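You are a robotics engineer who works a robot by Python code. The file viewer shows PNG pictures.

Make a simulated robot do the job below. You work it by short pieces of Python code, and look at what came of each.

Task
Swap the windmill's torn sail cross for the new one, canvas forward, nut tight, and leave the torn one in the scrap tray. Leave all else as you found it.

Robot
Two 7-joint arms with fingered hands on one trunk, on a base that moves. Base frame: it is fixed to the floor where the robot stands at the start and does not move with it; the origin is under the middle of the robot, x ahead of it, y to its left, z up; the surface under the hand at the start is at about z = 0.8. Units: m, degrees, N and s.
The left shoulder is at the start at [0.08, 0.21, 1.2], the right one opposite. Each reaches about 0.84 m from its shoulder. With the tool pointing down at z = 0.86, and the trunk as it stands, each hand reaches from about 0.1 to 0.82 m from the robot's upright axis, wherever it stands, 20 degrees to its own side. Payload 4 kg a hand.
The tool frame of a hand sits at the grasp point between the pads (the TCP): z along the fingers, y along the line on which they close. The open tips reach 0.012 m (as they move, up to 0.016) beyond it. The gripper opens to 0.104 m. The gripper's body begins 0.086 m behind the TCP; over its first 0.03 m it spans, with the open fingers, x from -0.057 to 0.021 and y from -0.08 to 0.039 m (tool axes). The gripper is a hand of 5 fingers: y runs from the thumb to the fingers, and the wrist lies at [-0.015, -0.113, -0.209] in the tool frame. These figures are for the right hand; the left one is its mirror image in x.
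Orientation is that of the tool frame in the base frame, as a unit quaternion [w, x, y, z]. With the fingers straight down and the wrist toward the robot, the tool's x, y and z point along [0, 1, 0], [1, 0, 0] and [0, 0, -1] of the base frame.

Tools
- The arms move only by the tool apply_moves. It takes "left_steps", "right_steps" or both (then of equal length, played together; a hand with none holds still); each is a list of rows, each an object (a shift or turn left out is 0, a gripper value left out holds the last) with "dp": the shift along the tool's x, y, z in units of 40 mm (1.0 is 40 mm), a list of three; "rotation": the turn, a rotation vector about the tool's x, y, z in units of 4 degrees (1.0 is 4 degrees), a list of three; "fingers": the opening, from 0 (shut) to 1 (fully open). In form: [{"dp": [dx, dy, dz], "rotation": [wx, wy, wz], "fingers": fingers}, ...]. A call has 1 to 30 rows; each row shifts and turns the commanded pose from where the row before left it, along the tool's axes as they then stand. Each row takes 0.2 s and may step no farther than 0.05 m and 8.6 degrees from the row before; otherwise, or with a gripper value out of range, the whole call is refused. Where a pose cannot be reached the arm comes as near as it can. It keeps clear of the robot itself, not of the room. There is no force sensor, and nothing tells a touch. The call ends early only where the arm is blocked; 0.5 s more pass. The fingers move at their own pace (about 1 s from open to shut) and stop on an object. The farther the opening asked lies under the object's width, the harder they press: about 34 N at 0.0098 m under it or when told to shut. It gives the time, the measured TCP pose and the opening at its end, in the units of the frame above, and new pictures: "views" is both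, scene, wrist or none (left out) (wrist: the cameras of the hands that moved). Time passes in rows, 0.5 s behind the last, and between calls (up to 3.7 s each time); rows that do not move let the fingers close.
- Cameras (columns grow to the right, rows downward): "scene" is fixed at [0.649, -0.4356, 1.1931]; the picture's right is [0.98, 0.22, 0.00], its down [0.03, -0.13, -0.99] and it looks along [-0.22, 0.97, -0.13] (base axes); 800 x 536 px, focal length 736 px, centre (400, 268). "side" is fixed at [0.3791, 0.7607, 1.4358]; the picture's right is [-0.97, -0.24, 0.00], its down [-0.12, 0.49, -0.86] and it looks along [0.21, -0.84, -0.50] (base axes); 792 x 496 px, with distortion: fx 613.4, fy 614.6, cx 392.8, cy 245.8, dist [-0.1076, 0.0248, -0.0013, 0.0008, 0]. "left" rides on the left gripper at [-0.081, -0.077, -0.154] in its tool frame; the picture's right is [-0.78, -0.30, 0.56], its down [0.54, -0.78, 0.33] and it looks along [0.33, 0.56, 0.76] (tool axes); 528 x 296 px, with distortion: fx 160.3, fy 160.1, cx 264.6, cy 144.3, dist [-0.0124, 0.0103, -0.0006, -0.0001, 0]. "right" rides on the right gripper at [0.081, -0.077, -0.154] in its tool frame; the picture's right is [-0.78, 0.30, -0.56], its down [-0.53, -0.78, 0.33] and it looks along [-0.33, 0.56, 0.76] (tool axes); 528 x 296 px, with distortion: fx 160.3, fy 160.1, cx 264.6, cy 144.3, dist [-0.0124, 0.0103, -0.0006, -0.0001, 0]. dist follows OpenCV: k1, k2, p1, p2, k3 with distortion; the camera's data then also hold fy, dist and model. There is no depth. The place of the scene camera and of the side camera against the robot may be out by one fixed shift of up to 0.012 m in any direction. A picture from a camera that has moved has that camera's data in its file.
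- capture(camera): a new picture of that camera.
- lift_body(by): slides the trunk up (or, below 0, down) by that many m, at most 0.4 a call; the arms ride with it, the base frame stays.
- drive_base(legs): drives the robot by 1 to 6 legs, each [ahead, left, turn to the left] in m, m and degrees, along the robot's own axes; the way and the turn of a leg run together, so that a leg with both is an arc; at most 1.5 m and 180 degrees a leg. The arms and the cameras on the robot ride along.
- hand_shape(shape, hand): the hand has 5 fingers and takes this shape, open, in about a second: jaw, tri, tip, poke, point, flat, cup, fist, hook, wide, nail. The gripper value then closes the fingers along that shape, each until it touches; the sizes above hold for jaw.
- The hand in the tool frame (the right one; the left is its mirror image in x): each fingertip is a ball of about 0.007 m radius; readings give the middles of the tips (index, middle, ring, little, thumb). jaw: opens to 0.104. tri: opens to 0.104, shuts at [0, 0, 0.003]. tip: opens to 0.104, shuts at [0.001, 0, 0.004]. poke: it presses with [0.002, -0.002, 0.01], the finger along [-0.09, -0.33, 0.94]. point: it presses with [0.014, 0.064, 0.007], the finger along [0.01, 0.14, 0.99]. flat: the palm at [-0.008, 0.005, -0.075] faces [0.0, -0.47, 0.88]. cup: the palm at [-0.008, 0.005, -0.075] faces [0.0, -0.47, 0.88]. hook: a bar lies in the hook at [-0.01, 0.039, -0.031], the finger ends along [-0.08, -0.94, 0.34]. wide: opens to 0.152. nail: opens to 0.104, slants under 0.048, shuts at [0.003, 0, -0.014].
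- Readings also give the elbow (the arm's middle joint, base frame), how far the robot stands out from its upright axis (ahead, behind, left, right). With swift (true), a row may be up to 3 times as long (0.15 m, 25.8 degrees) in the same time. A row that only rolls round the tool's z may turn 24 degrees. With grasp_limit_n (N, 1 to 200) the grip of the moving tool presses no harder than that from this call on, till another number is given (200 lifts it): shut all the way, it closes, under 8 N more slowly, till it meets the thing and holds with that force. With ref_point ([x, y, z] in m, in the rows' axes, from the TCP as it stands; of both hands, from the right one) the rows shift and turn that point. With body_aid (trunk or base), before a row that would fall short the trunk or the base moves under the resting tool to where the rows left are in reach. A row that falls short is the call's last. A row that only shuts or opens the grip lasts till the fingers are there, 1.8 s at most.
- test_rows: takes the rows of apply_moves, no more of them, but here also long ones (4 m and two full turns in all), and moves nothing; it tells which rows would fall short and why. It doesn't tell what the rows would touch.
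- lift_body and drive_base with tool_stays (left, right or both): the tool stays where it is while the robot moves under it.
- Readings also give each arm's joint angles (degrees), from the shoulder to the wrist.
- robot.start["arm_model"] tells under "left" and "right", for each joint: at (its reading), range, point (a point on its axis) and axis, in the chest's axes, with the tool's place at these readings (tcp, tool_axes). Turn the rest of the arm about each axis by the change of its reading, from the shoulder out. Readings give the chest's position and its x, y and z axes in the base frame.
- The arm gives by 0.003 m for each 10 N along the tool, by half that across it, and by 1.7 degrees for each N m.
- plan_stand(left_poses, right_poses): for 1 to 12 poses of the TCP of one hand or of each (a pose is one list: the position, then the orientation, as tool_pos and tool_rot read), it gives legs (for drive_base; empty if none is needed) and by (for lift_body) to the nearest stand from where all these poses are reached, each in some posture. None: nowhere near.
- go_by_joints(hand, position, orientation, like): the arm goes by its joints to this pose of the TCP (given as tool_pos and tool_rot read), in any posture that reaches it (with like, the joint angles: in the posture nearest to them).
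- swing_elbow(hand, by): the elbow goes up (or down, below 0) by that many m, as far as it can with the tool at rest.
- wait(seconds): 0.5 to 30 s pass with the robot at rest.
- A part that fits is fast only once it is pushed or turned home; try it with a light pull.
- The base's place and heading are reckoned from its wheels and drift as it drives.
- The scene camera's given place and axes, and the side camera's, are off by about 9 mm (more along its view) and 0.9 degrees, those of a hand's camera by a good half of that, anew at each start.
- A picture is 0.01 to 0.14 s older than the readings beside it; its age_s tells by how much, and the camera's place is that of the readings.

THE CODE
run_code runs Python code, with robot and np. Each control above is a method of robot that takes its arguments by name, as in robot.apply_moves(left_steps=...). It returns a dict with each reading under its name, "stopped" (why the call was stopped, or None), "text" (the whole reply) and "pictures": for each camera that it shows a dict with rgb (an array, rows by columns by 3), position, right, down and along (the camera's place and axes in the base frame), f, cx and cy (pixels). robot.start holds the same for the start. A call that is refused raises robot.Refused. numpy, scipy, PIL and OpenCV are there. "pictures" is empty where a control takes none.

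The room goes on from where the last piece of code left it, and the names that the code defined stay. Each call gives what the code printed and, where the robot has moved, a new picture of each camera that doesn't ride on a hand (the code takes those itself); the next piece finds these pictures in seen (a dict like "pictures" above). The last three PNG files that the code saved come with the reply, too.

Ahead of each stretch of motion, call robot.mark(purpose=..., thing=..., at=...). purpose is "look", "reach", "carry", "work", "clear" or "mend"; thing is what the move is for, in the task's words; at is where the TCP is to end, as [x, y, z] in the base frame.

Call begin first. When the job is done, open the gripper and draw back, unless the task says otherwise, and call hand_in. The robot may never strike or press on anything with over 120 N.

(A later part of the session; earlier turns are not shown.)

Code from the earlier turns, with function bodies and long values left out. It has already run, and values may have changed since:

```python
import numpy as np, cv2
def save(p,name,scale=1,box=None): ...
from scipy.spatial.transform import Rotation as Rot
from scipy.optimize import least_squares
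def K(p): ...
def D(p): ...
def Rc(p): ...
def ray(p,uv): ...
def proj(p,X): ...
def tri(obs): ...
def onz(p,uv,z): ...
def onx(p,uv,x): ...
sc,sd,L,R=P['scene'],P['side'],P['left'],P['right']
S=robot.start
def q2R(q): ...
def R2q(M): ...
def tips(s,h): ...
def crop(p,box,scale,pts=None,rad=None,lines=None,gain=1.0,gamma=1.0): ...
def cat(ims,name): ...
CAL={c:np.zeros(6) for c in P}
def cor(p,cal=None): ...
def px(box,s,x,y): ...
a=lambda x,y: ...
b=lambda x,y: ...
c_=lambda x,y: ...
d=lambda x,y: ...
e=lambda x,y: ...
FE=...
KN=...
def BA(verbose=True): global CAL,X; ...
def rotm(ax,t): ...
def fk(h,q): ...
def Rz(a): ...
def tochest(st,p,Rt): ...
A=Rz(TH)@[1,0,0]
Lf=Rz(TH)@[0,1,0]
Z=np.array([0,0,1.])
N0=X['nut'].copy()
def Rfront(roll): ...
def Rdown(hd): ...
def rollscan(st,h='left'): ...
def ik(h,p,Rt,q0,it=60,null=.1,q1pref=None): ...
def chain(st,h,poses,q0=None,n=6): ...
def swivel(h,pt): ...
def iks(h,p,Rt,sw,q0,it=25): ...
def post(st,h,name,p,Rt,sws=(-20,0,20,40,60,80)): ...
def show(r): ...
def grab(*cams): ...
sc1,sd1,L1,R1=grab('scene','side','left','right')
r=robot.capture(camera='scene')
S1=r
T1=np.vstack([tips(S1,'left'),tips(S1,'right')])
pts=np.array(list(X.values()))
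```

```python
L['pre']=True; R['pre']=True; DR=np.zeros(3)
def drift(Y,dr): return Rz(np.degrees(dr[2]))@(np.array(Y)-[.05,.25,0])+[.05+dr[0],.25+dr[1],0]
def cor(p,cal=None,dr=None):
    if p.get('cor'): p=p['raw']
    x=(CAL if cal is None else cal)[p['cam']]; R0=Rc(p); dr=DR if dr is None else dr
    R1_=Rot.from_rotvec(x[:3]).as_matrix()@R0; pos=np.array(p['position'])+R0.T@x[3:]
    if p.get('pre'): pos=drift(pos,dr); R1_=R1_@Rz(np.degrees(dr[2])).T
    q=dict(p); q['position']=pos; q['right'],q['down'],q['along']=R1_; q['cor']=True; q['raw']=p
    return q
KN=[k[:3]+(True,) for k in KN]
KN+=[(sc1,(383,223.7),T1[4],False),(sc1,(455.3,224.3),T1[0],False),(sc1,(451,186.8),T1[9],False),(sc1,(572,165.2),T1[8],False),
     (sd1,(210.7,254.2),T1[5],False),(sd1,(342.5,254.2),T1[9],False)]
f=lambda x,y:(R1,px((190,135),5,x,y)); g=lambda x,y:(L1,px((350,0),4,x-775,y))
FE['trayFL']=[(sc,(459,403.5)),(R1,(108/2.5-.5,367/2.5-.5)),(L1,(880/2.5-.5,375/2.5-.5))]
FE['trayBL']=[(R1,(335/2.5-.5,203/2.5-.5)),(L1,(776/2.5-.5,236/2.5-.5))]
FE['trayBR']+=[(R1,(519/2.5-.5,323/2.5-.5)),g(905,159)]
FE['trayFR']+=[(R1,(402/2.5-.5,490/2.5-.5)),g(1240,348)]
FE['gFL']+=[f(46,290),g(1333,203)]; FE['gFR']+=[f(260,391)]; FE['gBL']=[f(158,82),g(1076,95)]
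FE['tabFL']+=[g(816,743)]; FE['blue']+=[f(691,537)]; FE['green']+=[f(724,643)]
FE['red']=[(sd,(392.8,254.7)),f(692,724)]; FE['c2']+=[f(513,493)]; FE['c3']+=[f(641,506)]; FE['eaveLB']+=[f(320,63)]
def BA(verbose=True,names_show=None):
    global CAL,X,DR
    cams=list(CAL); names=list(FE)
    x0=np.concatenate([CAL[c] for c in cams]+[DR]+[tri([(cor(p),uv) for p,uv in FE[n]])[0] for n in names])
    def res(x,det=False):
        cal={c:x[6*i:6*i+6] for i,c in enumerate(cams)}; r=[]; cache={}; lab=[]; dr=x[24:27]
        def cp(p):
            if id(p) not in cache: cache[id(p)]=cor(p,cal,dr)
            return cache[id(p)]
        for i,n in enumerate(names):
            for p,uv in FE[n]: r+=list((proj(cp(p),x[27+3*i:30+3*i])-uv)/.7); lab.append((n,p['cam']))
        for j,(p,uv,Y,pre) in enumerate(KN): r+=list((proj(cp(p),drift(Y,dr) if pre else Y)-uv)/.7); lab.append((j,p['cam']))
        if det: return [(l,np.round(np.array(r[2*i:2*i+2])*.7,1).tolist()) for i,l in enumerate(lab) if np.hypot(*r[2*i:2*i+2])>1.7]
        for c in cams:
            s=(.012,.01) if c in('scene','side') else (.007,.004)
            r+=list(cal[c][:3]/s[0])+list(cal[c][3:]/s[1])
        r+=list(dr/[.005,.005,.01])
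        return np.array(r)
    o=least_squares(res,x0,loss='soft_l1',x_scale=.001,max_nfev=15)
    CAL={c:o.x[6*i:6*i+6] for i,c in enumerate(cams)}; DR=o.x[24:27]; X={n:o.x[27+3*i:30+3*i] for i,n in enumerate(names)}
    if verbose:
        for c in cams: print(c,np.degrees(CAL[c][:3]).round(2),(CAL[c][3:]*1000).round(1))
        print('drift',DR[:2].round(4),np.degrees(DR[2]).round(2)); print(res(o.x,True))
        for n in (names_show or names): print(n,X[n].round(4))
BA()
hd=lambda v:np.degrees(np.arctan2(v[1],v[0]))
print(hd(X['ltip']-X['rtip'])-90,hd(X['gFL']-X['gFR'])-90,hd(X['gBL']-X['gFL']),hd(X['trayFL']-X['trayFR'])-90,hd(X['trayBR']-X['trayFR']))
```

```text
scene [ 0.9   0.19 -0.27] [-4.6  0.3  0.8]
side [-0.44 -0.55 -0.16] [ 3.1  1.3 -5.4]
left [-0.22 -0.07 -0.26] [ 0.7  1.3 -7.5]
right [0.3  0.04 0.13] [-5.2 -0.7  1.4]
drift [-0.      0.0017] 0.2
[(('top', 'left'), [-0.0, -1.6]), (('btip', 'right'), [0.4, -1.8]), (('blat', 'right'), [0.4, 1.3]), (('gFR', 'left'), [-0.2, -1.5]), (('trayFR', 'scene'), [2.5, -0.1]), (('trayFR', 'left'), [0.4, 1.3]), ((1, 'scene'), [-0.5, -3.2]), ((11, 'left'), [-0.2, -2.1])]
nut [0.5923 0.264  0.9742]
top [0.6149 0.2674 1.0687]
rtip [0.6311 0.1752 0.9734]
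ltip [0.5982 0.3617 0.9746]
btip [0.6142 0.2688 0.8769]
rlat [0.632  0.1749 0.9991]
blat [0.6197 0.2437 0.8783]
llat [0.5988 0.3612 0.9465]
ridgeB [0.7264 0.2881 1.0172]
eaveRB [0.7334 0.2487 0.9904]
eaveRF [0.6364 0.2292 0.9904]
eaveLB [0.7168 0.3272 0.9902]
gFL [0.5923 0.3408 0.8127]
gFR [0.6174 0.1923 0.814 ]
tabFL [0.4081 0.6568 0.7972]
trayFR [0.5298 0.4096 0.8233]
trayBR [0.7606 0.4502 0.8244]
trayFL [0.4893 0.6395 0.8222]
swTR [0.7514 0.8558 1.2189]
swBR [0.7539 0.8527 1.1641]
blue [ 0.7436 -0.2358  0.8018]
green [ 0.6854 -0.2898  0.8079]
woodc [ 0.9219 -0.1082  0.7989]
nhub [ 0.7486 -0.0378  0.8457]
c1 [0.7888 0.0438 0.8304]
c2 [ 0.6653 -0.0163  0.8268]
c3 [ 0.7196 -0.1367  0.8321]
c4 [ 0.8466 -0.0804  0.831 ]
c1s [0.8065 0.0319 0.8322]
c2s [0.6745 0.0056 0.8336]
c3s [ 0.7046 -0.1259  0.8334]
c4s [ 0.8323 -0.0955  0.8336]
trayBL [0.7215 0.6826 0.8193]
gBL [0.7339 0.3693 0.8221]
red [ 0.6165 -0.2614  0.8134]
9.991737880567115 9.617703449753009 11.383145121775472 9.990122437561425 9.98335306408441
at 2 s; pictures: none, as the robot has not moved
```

```python
N0=X['nut'].copy(); HUB=N0+A*.0228
ST=S1
def pose(h,s=None):
    s=s or ST; return np.array(s[h+'_tool_pos'],float),q2R(s[h+'_tool_rot'])
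def slerp(R0,R1,t): return R0@Rot.from_rotvec(Rot.from_matrix(R0.T@R1).as_rotvec()*t).as_matrix()
def torows(p0,R0,poses,fing=None):
    rows=[]
    for i,(p,Rt) in enumerate(poses):
        row={'dp':[float(v) for v in R0.T@(p-p0)/.04],'rotation':[float(v) for v in np.degrees(Rot.from_matrix(R0.T@Rt).as_rotvec())/4]}
        if fing is not None:
            fv=fing[i] if hasattr(fing,'__len__') else fing
            if fv is not None: row['fingers']=float(fv)
        rows.append(row); p0,R0=p,Rt
    return rows
def bez(ps,t):
    ps=[np.array(p,float) for p in ps]
    while len(ps)>1: ps=[a_*(1-t)+b_*t for a_,b_ in zip(ps[:-1],ps[1:])]
    return ps[0]
def ease(n,k=.25):
    v=np.array([min(1,(i+.7)/(k*n),(n-i-.3)/(k*n)) for i in range(n)]); return np.cumsum(v)/v.sum()
def curve(ps,Rs,n,k=.2,rspan=(0,1)):
    out=[]
    for t in ease(n,k):
        u=np.clip((t-rspan[0])/(rspan[1]-rspan[0]),0,1)*(len(Rs)-1); i=min(int(u),len(Rs)-2)
        out.append((bez(ps,t),slerp(Rs[i],Rs[i+1],u-i)))
    return out
def lim(rows): return round(max(np.linalg.norm(r['dp']) for r in rows)*.04,4),round(max(np.linalg.norm(r['rotation']) for r in rows)*4,2)
def sim(h,poses,q0=None,every=3):
    st=(ST['chest position'][0],ST['chest position'][1],ST['robot x, y, heading'][2],ST['chest position'][2])
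    q=np.array(ST[h+'_joint angles'] if q0 is None else q0,float)
    for i,(p,Rt) in enumerate(poses):
        q,e,pt=ik(h,*tochest(st,p,Rt),q,12,null=.03)
        W=lambda v:(Rz(st[2])@v+[st[0],st[1],st[3]]).round(2)
        if i%every==every-1 or i==len(poses)-1: print('  ',h,i,p.round(2),q.round(0),'e',round(e,4),'elb',W(pt[3]),'wr',W(pt[5]))
    return q
pl,Rl=pose('left'); pr,Rr=pose('right')
for r0 in (180,170):
    w=Rot.from_matrix(Rl.T@Rfront(r0)).as_rotvec(); print(np.degrees(w))
R0L=170
PRE=N0-A*.045+Rfront(R0L)@[-.0025,0,0]
PL=curve([pl,[.44,.55,1.06],[.45,.27,.985],PRE],[Rl,Rfront(R0L)],28)
PARK=np.array([.55,-.01,1.14])
PR=curve([pr,[.58,.05,1.16],PARK],[Rr,Rfront(-90)],20); PR+=[PR[-1]]*8
rl=torows(pl,Rl,PL); rr=torows(pr,Rr,PR); print(lim(rl),lim(rr))
sim('left',PL); sim('right',PR)
t=robot.test_rows(left_steps=rl,right_steps=rr); print(t['text'])
```

```text
[   0.17029018 -127.08004693 -126.85415655]
[-10.87650742 122.42928179 122.28427214]
(np.float64(0.0289), np.float64(7.6)) (np.float64(0.0302), np.float64(7.29))
   left 2 [0.41 0.72 1.09] [  64.   59.  -31.  107.   53. -112.   -2.] e 0.0 elb [0.15 0.72 1.03] wr [0.3 0.7 1.3]
   left 5 [0.42 0.65 1.07] [  63.   61.  -45.  119.   52. -108.   -2.] e 0.0 elb [0.15 0.72 1.04] wr [0.3  0.62 1.28]
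   left 8 [0.43 0.57 1.06] [  54.   68.  -62.  128.   45. -106.    3.] e 0.0 elb [0.2  0.73 1.08] wr [0.31 0.51 1.25]
   left 11 [0.44 0.48 1.04] [  36.   78.  -79.  128.   39. -107.    8.] e 0.0 elb [0.28 0.7  1.13] wr [0.31 0.41 1.22]
   left 14 [0.46 0.41 1.02] [  16.   85.  -93.  121.   37. -106.    6.] e 0.0 elb [0.35 0.62 1.18] wr [0.3  0.33 1.18]
   left 17 [0.48 0.34 1.  ] [   0.   89. -103.  112.   38. -101.   -3.] e 0.0 elb [0.38 0.55 1.2 ] wr [0.3  0.26 1.14]
   left 20 [0.5  0.29 0.99] [  -9.   91. -110.  104.   38.  -94.  -19.] e 0.0 elb [0.39 0.5  1.22] wr [0.31 0.23 1.11]
   left 23 [0.53 0.26 0.98] [ -12.   93. -116.   99.   37.  -86.  -38.] e 0.0 elb [0.39 0.48 1.23] wr [0.33 0.22 1.09]
   left 26 [0.55 0.26 0.97] [ -11.   93. -117.   97.   36.  -81.  -49.] e 0.0 elb [0.39 0.49 1.23] wr [0.34 0.23 1.09]
   left 27 [0.55 0.26 0.97] [ -10.   93. -117.   97.   36.  -81.  -50.] e 0.0 elb [0.39 0.49 1.23] wr [0.34 0.23 1.09]
   right 2 [0.58 0.29 1.16] [ -39.   71.   18.   92.  -39. -113.  -12.] e 0.0 elb [0.34 0.27 1.09] wr [0.45 0.26 1.36]
   right 5 [0.58 0.2  1.16] [ -35.   62.   22.  113.  -32. -110.  -41.] e 0.0 elb [0.34 0.25 1.05] wr [0.41 0.17 1.33]
   right 8 [0.57 0.13 1.16] [ -27.   54.   32.  128.  -12. -108.  -67.] e 0.0 elb [0.35 0.21 1.01] wr [0.38 0.08 1.28]
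   right 11 [0.57 0.07 1.15] [ -14.   46.   47.  133.   23. -109.  -90.] e 0.0 elb [0.35 0.16 0.98] wr [ 0.36 -0.    1.24]
   right 14 [0.56 0.02 1.15] [   1.   39.   55.  126.   56. -111. -111.] e 0.0 elb [0.34 0.11 0.96] wr [ 0.35 -0.08  1.19]
   right 17 [ 0.55 -0.01  1.14] [  15.   34.   51.  116.   76. -113. -129.] e 0.0 elb [0.33 0.06 0.95] wr [ 0.36 -0.15  1.16]
   right 20 [ 0.55 -0.01  1.14] [  22.   32.   44.  113.   81. -111. -133.] e 0.0 elb [0.31 0.04 0.94] wr [ 0.36 -0.16  1.16]
   right 23 [ 0.55 -0.01  1.14] [  27.   30.   38.  113.   83. -108. -133.] e 0.0 elb [0.3  0.03 0.93] wr [ 0.36 -0.16  1.16]
   right 26 [ 0.55 -0.01  1.14] [  30.   28.   34.  113.   85. -106. -132.] e 0.0 elb [0.29 0.03 0.93] wr [ 0.36 -0.16  1.16]
   right 27 [ 0.55 -0.01  1.14] [  31.   28.   32.  113.   85. -106. -132.] e 0.0 elb [0.29 0.02 0.93] wr [ 0.36 -0.16  1.16]
every row is in reach
left fingertips at the last pose, as now bent (base frame): [[0.55, 0.253, 0.916], [0.554, 0.237, 0.918], [0.553, 0.219, 0.92], [0.537, 0.202, 0.925], [0.547, 0.267, 1.032]]
right fingertips at the last pose, as now bent (base frame): [[0.542, 0.045, 1.134], [0.543, 0.046, 1.151], [0.539, 0.045, 1.168], [0.52, 0.04, 1.183], [0.561, -0.071, 1.139]]
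at 2 s; pictures: scene, side
```

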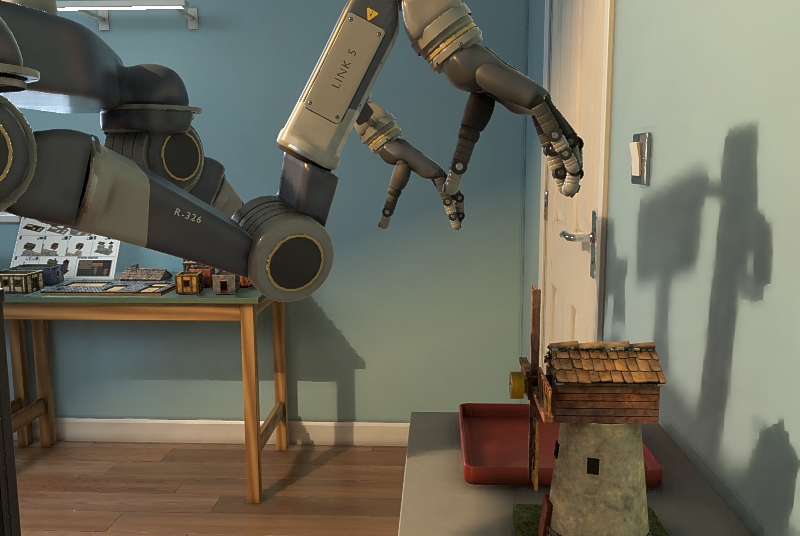

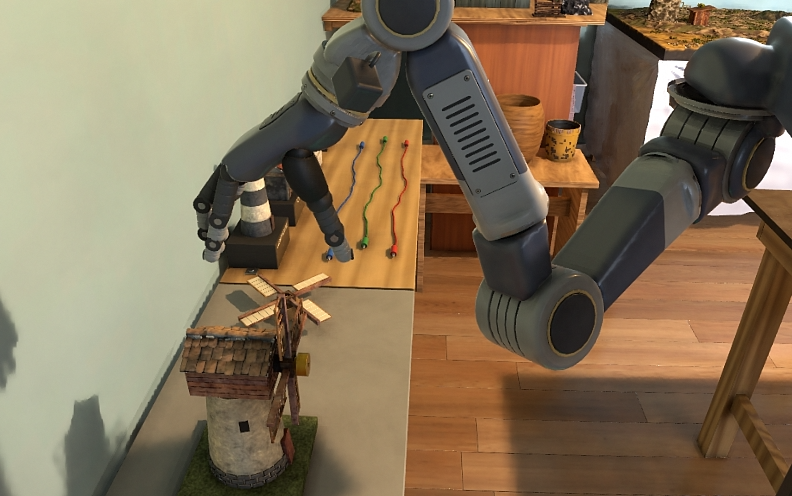

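```python
robot.mark(purpose='reach',thing='nut of the windmill',at=[float(v) for v in PRE])
r=robot.hand_shape(shape='tri',hand='left'); ST=r
pl,Rl=pose('left'); pr,Rr=pose('right')
PL=curve([pl,[.44,.55,1.06],[.45,.27,.985],PRE],[Rl,Rfront(R0L)],28)
PR=curve([pr,[.58,.05,1.16],PARK],[Rr,Rfront(-90)],20); PR+=[PR[-1]]*8
rl=torows(pl,Rl,PL,[None]*10+[.46]*18); rr=torows(pr,Rr,PR)
r=robot.apply_moves(left_steps=rl,right_steps=rr); ST=r; S2=r; show(r); print(r['left_fingertips'])
sc2,sd2,L2,R2=grab('scene','side','left','right')
T2=tips(r,'left')
cat([crop(cor(sc2),(420,320,560,450),6,np.vstack([T2]),.007),crop(cor(sd2),(270,310,390,420),6,T2,.007)],'a.png')
crop(cor(L2),(170,60,380,270),5,np.vstack([T2,[X[k] for k in('nut','top','rtip','ltip','btip','rlat','blat','llat')]])).save('b.png')
save(R2,'r.png',2.5)
```

```text
stopped None t 9.9 base [0.0517, 0.2476, 10.3] chest [0.0533, 0.2491, 1.1997]
  left [0.5457, 0.257, 0.9748] [-0.501, 0.581, -0.407, 0.496] w 0.0476 tri q [-11.1, 95.0, -118.2, 97.8, 38.1, -80.5, -49.1] elb [0.3871, 0.4862, 1.2347]
  right [0.5479, -0.0116, 1.1393] [0.702, -0.059, 0.707, 0.063] w 0.1039 jaw q [17.1, 34.5, 51.2, 114.1, 78.8, -115.4, -132.7] elb [0.3282, 0.0539, 0.9429]
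[[-0.0081, 0.03, 0.004], [0.0081, 0.0305, 0.0043], [0.0245, -0.0072, -0.0549], [0.0367, -0.0077, -0.0624], [-0.0005, -0.0322, 0.0034]]
at 10 s; pictures: scene, side, a.png, b.png, r.png
```

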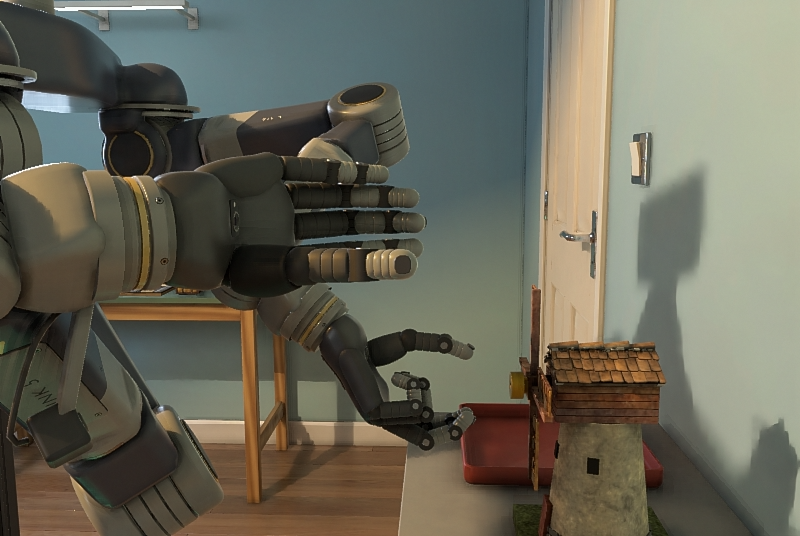

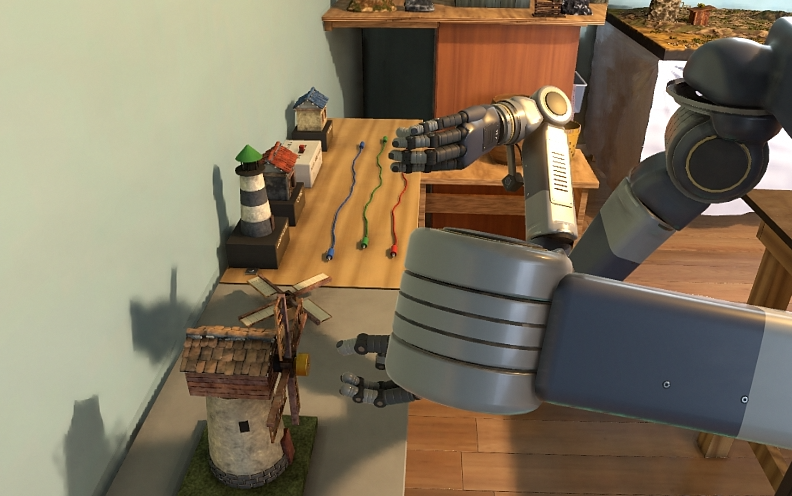

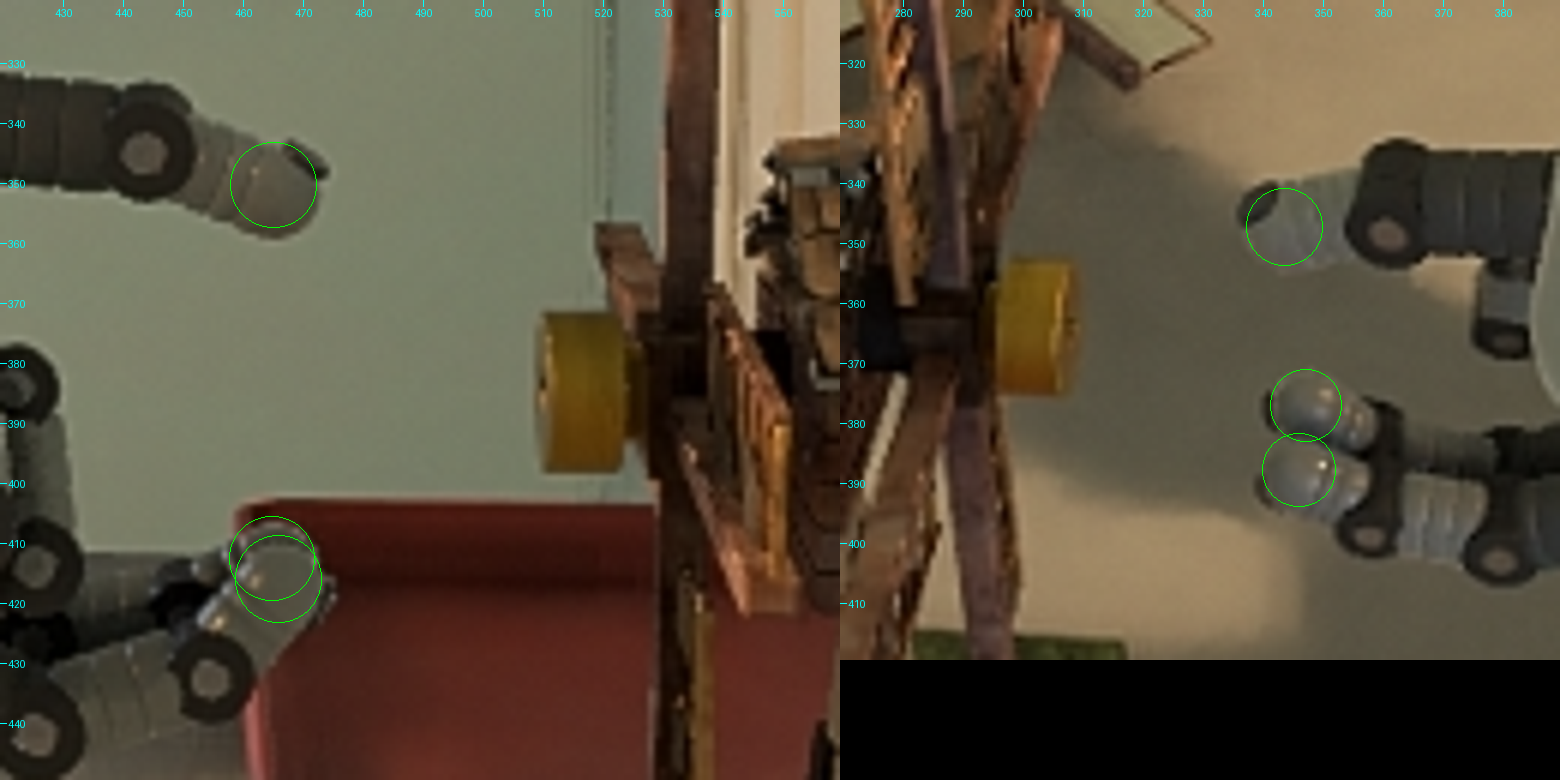

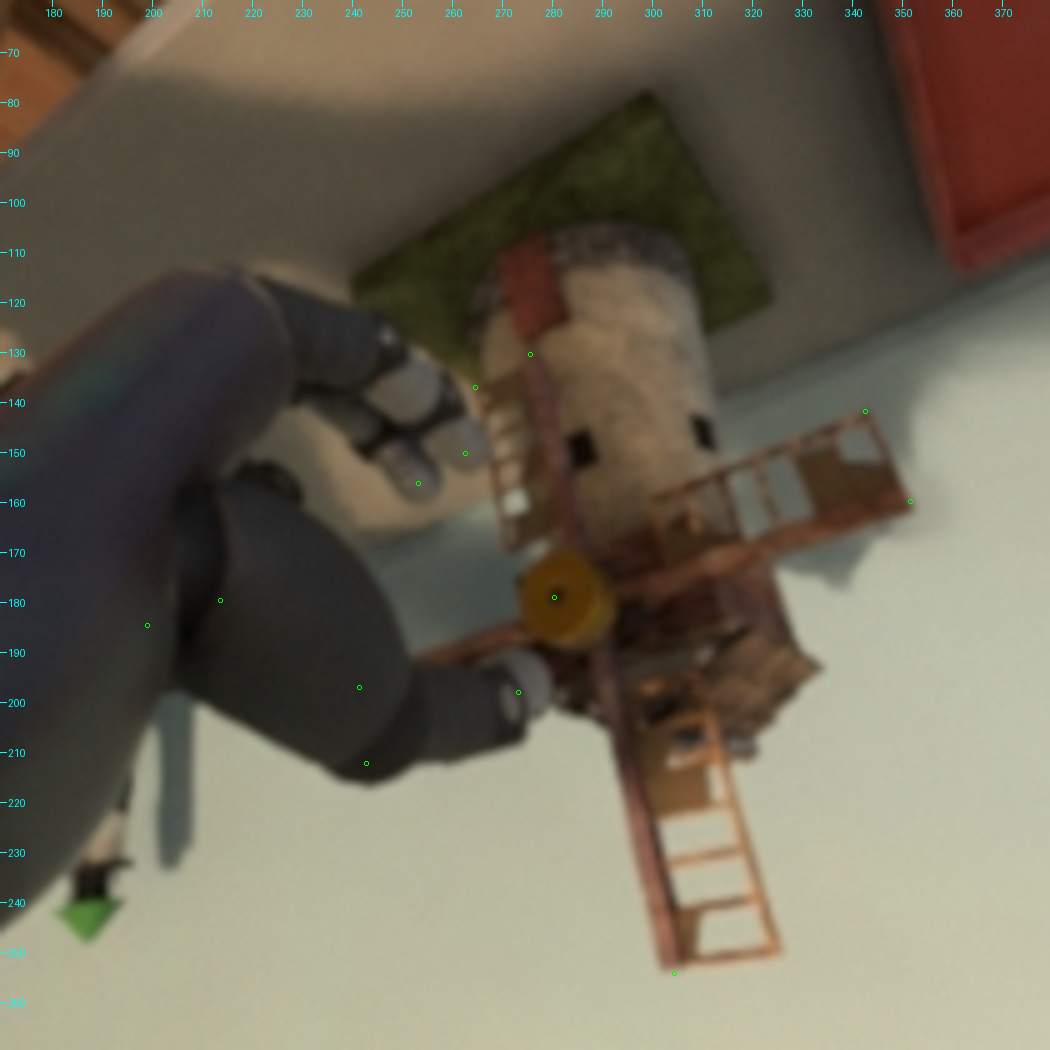

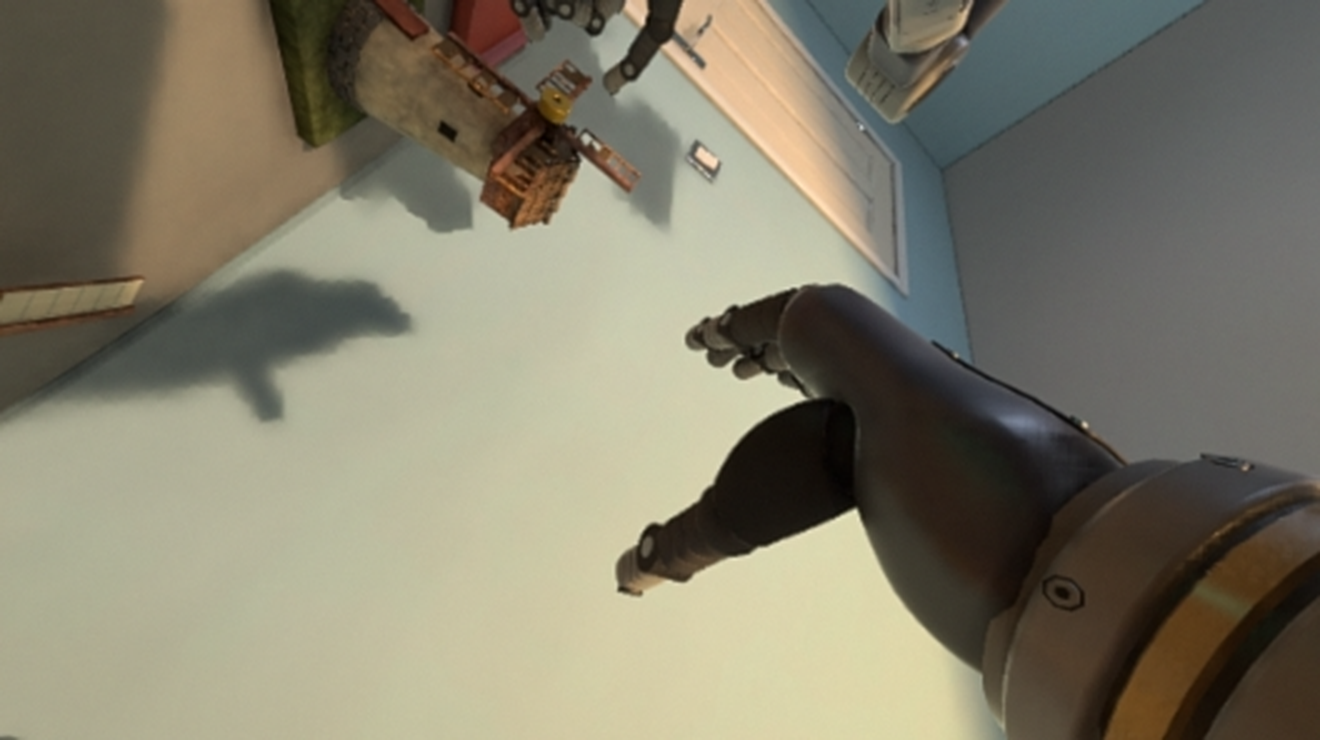

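```python
h_=lambda x,y:(L2,px((170,60),5,x,y))
FE['nut']+=[h_(559,596)]; FE['top']+=[h_(671,965)]; FE['ltip']+=[h_(908,500)]; FE['llat']+=[h_(868,412)]; FE['gFL']+=[h_(650,90)]; FE['gBL']+=[h_(773,297)]
KN=[k for i,k in enumerate(KN) if i!=1]
KN+=[(sc2,px((420,320),6,274,192),T2[4],False),(sd2,px((270,310),6,1283-840,228),T2[4],False),(sd2,px((270,310),6,1300-840,472),T2[0],False),(sd2,px((270,310),6,1306-840,407),T2[1],False),
 (L2,px((170,60),5,415,474),T2[1],False),(L2,px((170,60),5,463,447),T2[0],False)]
BA(names_show=['nut','top','rtip','ltip','btip'])
N0=X['nut'].copy(); HUB=N0+A*.0228
NT=np.array([0,-.002,-.002])  # nut face centre in the left tool frame
pl,Rl=pose('left'); Rg=Rfront(R0L); G=N0-Rg@NT
robot.mark(purpose='reach',thing='nut of the windmill',at=[float(v) for v in G])
PL=curve([pl,(pl+G)/2+((G-pl)-A*((G-pl)@A))*.5,G],[Rl,Rg],5)
r=robot.apply_moves(left_steps=torows(pl,Rl,PL,.42)); ST=r; show(r); print('aim',G.round(4),'err',(pose('left')[0]-G).round(4),np.degrees(Rot.from_matrix(Rg.T@pose('left')[1]).as_rotvec()).round(2))
def look(h='left',extra=None,name='a.png'):
    s1,s2=grab('scene','side'); Tt=tips(ST,h)[[0,1,4]]
    cat([crop(cor(s1),(470,340,560,430),8,Tt,.007,gamma=.75),crop(cor(s2),(260,320,350,410),8,Tt,.007,gamma=.75)],name); return s1,s2
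sc3,sd3=look()
```

```text
scene [ 0.86  0.22 -0.37] [-4.3  0.8  0.1]
side [-0.42 -0.62 -0.11] [ 2.3  1.  -4.9]
left [-0.15 -0.06 -0.28] [ 0.9  1.8 -8. ]
right [0.38 0.1  0.17] [-5.  -0.9  1.4]
drift [0.0001 0.0016] 0.18
[(('top', 'left'), [-0.1, -1.7]), (('btip', 'right'), [0.4, -1.9]), (('blat', 'right'), [0.4, 1.2]), (('gFL', 'left'), [1.0, 3.3]), (('gFR', 'left'), [-0.2, -1.7]), (('trayFR', 'scene'), [2.4, -0.1]), (('trayFR', 'left'), [0.4, 1.2]), ((10, 'left'), [-0.4, -3.0]), ((21, 'scene'), [0.0, -1.4]), ((25, 'left'), [0.7, 1.4])]
nut [0.5922 0.264  0.9741]
top [0.6149 0.2671 1.0683]
rtip [0.6309 0.1748 0.9731]
ltip [0.5981 0.3613 0.9746]
btip [0.6139 0.2686 0.8768]
stopped None t 11.3 base [0.0517, 0.2476, 10.3] chest [0.0536, 0.2491, 1.1997]
  left [0.5956, 0.2637, 0.9732] [-0.498, 0.578, -0.406, 0.503] w 0.0439 tri q [-8.5, 94.3, -118.6, 90.5, 36.7, -72.6, -54.3] elb [0.3901, 0.497, 1.232]
  right [0.5482, -0.0117, 1.1392] [0.702, -0.059, 0.707, 0.063] w 0.1039 jaw q [17.1, 34.5, 51.2, 114.1, 78.8, -115.4, -132.8] elb [0.3282, 0.0539, 0.9429]
aim [0.5942 0.264  0.9722] err [ 0.0014 -0.0003  0.001 ] [ 0.05  0.39 -0.2 ]
at 11 s; pictures: scene, side, a.png
```

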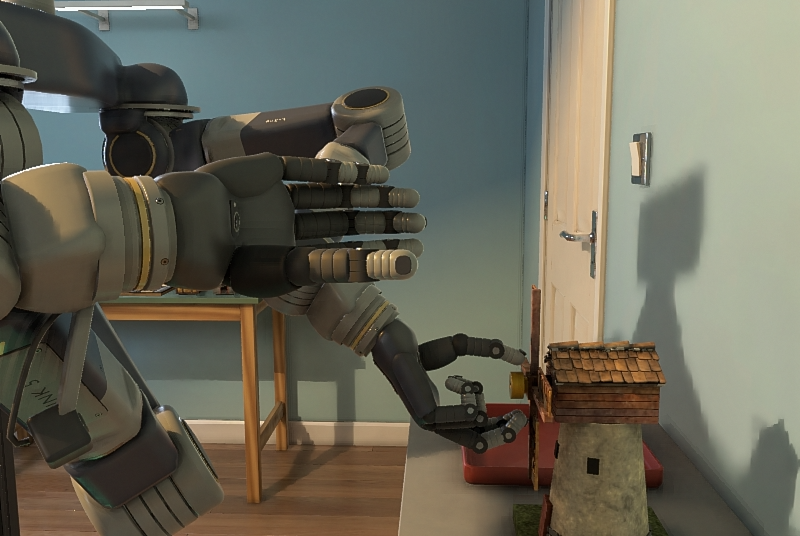

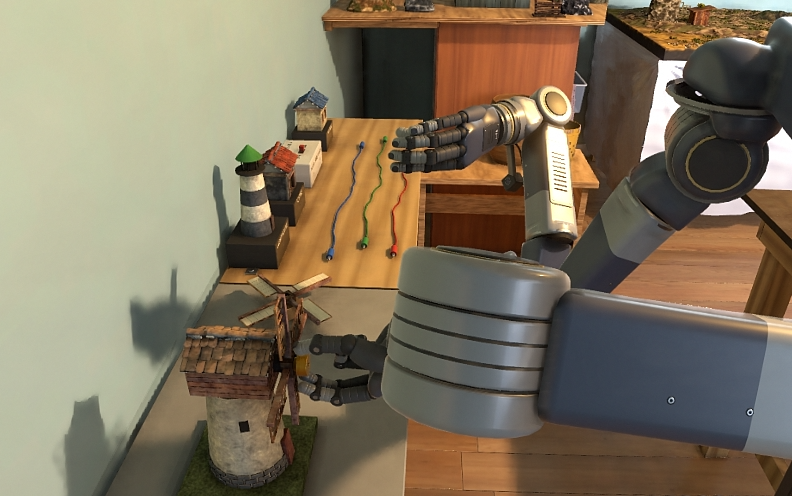

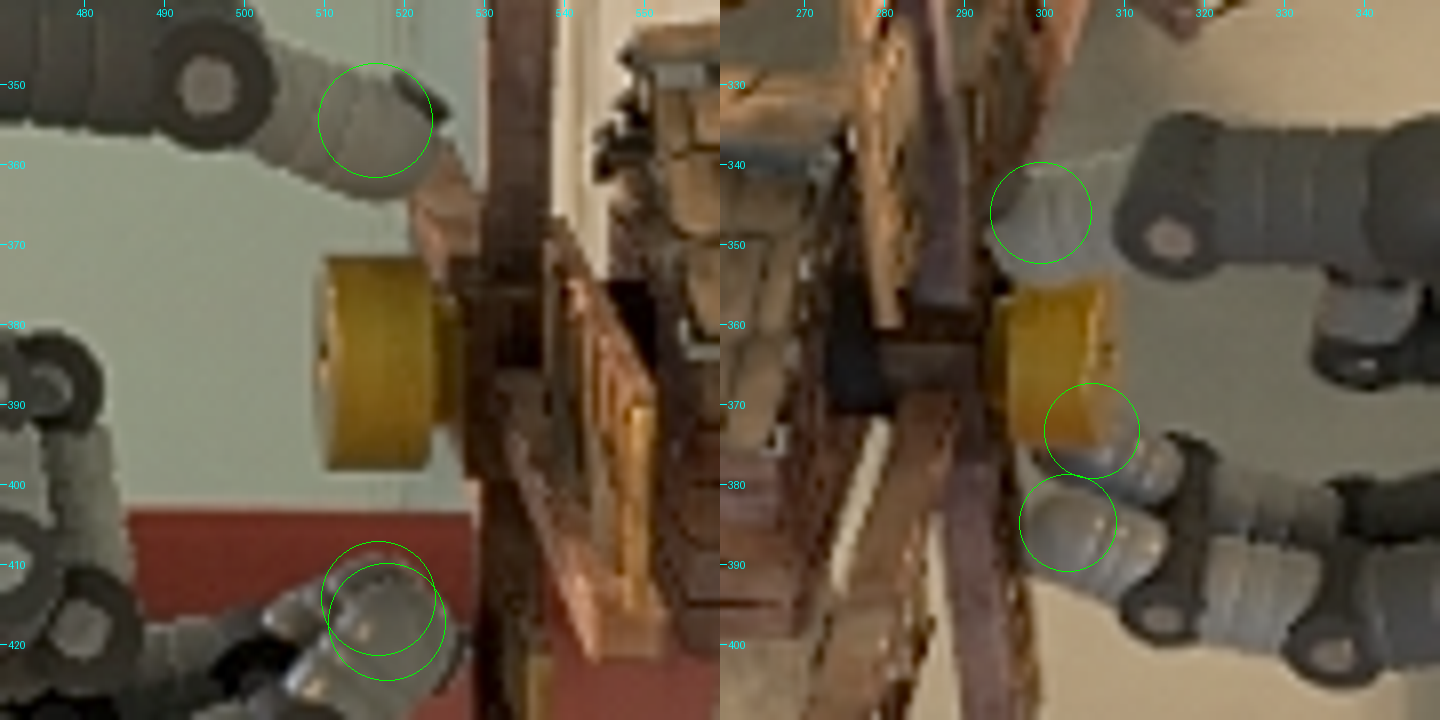

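```python
pl,Rl=pose('left')
rows=torows(pl,Rl,[(pl+Z*.0015-A*.0007,Rl)],.33)+[{'fingers':0.0}]
r=robot.apply_moves(left_steps=rows,grasp_limit_n=25); ST=r; show(r); print(r['left_fingertips'])
def circ(s,h='left'):
    t=np.array(s[h+'_fingertips'])[[0,1,4]]; o=least_squares(lambda x:np.hypot(t[:,0]-x[0],t[:,1]-x[1])-x[2],[0,0,.02]).x
    p,Rr=pose(h,s); c=np.array([o[0],o[1],t[:,2].mean()]); return o.round(4),(p+Rr@c).round(4)
print(circ(r))
sc3,sd3=look()
```

```text
stopped None t 13.2 base [0.0517, 0.2476, 10.3] chest [0.0536, 0.2491, 1.1997]
  left [0.5943, 0.2643, 0.9727] [-0.498, 0.578, -0.406, 0.503] w 0.0187 tri q [-8.4, 94.5, -118.4, 90.8, 36.8, -72.7, -54.3] elb [0.3865, 0.4975, 1.2345]
  right [0.5482, -0.0117, 1.1393] [0.702, -0.059, 0.707, 0.063] w 0.1039 jaw q [17.1, 34.5, 51.2, 114.1, 78.8, -115.4, -132.7] elb [0.3282, 0.0539, 0.9429]
[[-0.0086, 0.0141, 0.0046], [0.0083, 0.0133, 0.0041], [0.0249, -0.0062, -0.0567], [0.0358, -0.0081, -0.0625], [-0.0007, -0.0201, 0.0023]]
(array([-0.0009, -0.0021,  0.018 ]), array([0.5977, 0.2662, 0.9746]))
at 13 s; pictures: scene, side, a.png
```

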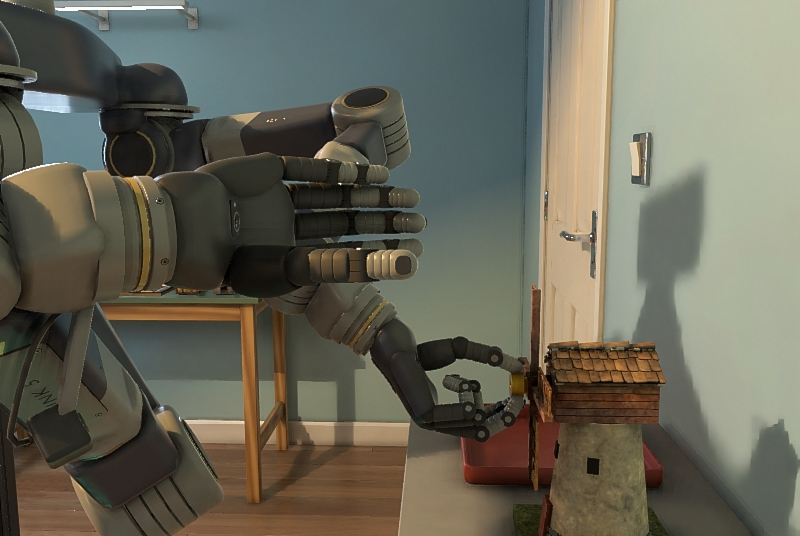

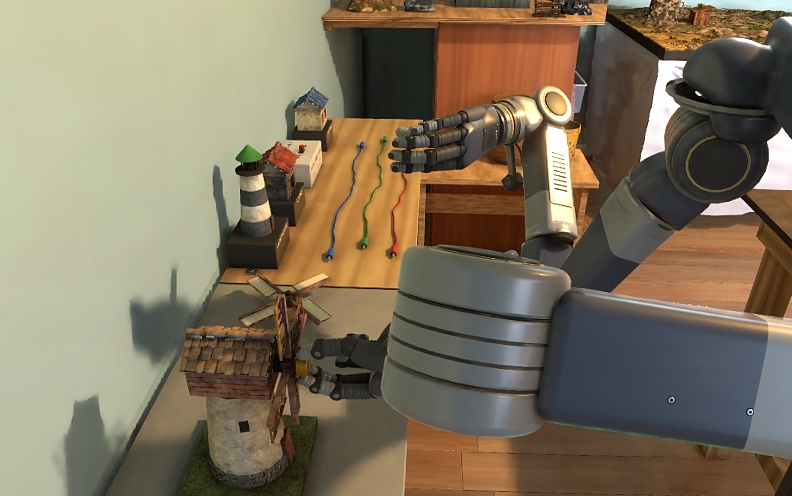

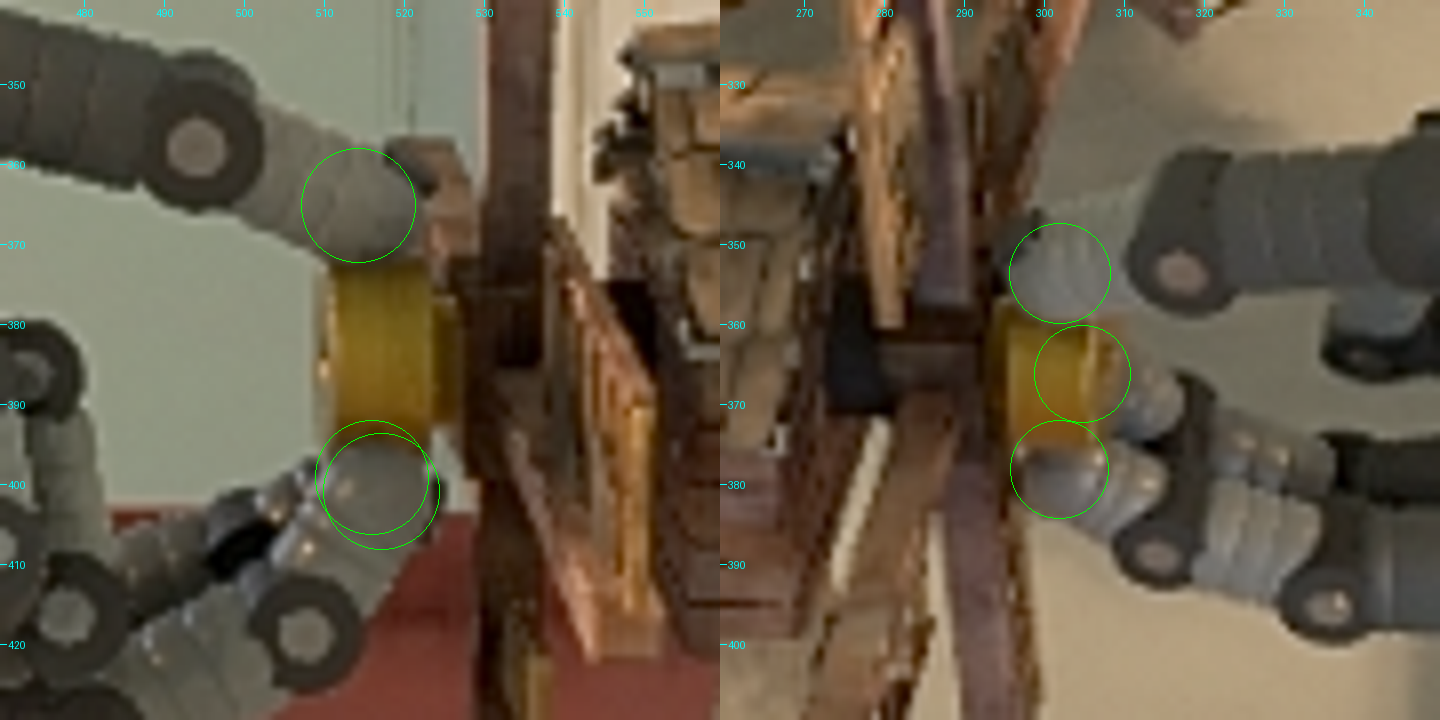

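```python
REF=[-.0003,-.002,.003]
def roll_rows(total,step=10,adv=0.0,fing=None):
    n=int(np.ceil(abs(total)/step))+1; e=np.diff(np.r_[0,ease(n,1.6/n)])
    rows=[{'dp':[0,0,float(adv*v/.04)],'rotation':[0,0,float(total*v/4)]} for v in e]
    if fing is not None:
        for r_ in rows: r_['fingers']=fing
    return rows
def rollof(s,h='left'):
    p,Rr=pose(h,s); M=Rfront(0).T@Rr; c=p+Rr@np.array(REF)-N0
    return 'roll %.1f'%np.degrees(np.arctan2(M[1,0]-M[0,1],M[0,0]+M[1,1])),'axis tilt',np.degrees(M[:2,2]).round(2),'ref a,l,z mm',(np.array([c@A,c@Lf,c[2]])*1000).round(1)
print(robot.test_rows(left_steps=roll_rows(-180),ref_point=REF)['text'])
robot.mark(purpose='work',thing='unscrew the nut',at=ST['left_tool_pos'])
r=robot.apply_moves(left_steps=roll_rows(-40,8,-.0003),ref_point=REF); ST=r; show(r); print(r['left_fingertips'],circ(r),rollof(r))
sc3,sd3=look()
```

```text
every row is in reach
left fingertips at the last pose, as now bent (base frame): [[0.599, 0.26, 0.992], [0.596, 0.277, 0.988], [0.534, 0.279, 0.965], [0.526, 0.288, 0.962], [0.598, 0.261, 0.958]]
stopped None t 14.9 base [0.0518, 0.2476, 10.3] chest [0.0529, 0.2489, 1.2001]
  left [0.595, 0.2632, 0.9735] [-0.297, 0.681, -0.181, 0.645] w 0.0152 tri q [8.6, 81.5, -113.9, 99.7, 0.4, -59.8, -20.7] elb [0.3633, 0.5861, 1.166]
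  right [0.5482, -0.0115, 1.1393] [0.702, -0.059, 0.707, 0.063] w 0.1039 jaw q [17.1, 34.2, 51.2, 114.0, 78.9, -115.3, -132.9] elb [0.3252, 0.0528, 0.9452]
[[-0.0089, 0.0134, 0.0041], [0.0069, 0.0123, 0.0041], [0.0256, -0.004, -0.0662], [0.0366, -0.0065, -0.0698], [0.001, -0.0195, 0.0035]] (array([-0.0021, -0.0025,  0.0173]), array([0.5983, 0.2671, 0.9735])) ('roll 129.6', 'axis tilt', array([-0.16,  0.44]), 'ref a,l,z mm', array([5.6, 0.5, 0.4]))
at 15 s; pictures: scene, side, a.png
```

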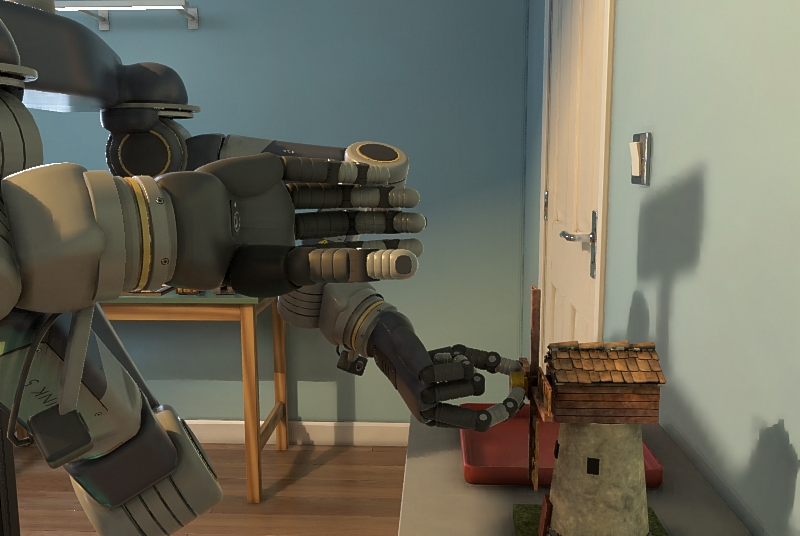

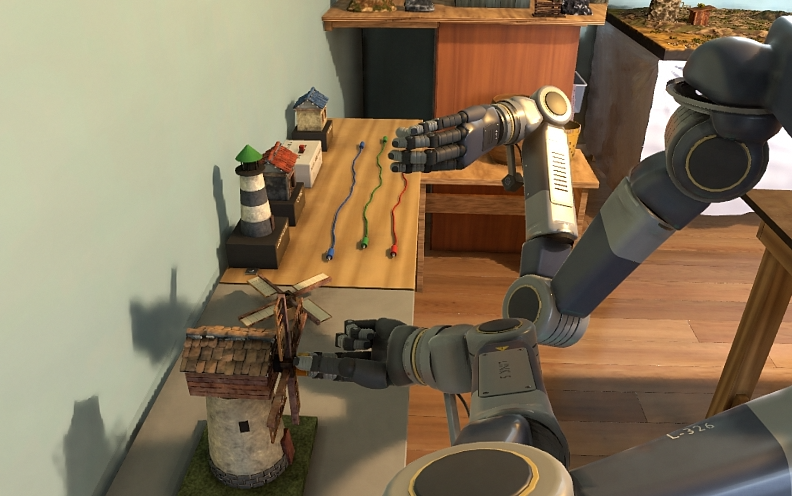

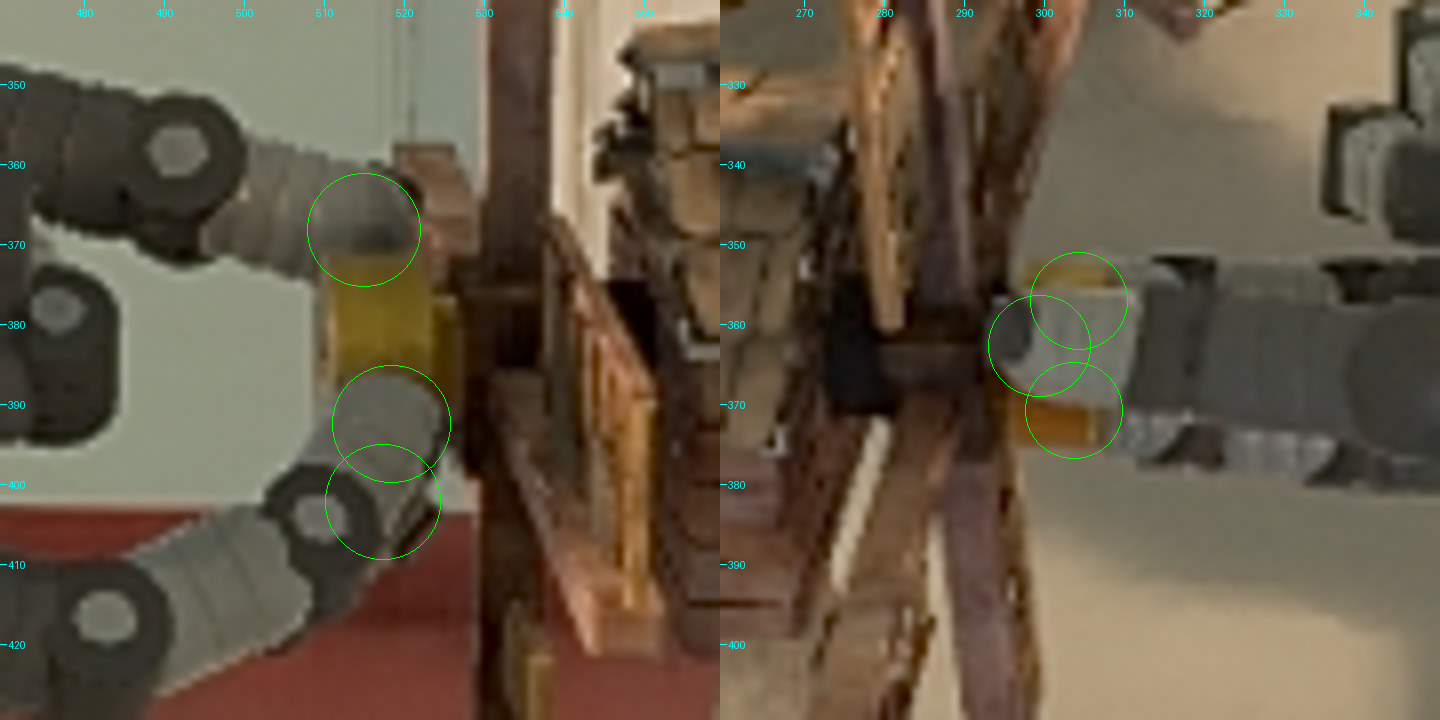

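```python
r=robot.apply_moves(left_steps=roll_rows(-140,10,-.001),ref_point=REF); ST=r; show(r); print(r['left_fingertips'],circ(r),rollof(r))
sc4,sd4=look()
```

```text
stopped None t 18.4 base [0.0517, 0.2477, 10.3] chest [0.0524, 0.2508, 1.2005]
  left [0.5939, 0.2688, 0.9777] [0.501, 0.405, 0.579, 0.499] w 0.015 tri q [-11.6, 37.1, -81.3, 56.3, -87.2, -95.7, 125.3] elb [0.2723, 0.4878, 0.9581]
  right [0.549, -0.009, 1.1398] [0.702, -0.06, 0.707, 0.062] w 0.1039 jaw q [17.2, 34.4, 51.1, 114.0, 78.8, -115.3, -132.8] elb [0.3245, 0.0521, 0.9456]
[[-0.0084, 0.0141, 0.0041], [0.0043, 0.0126, 0.0031], [0.0256, -0.004, -0.0662], [0.0366, -0.0065, -0.0698], [-0.001, -0.0206, 0.0032]] (array([-0.004 , -0.0031,  0.0178]), array([0.5981, 0.265 , 0.9754])) ('roll -10.1', 'axis tilt', array([-0.09,  0.04]), 'ref a,l,z mm', array([5.5, 3.8, 1.7]))
at 18 s; pictures: scene, side, a.png
```

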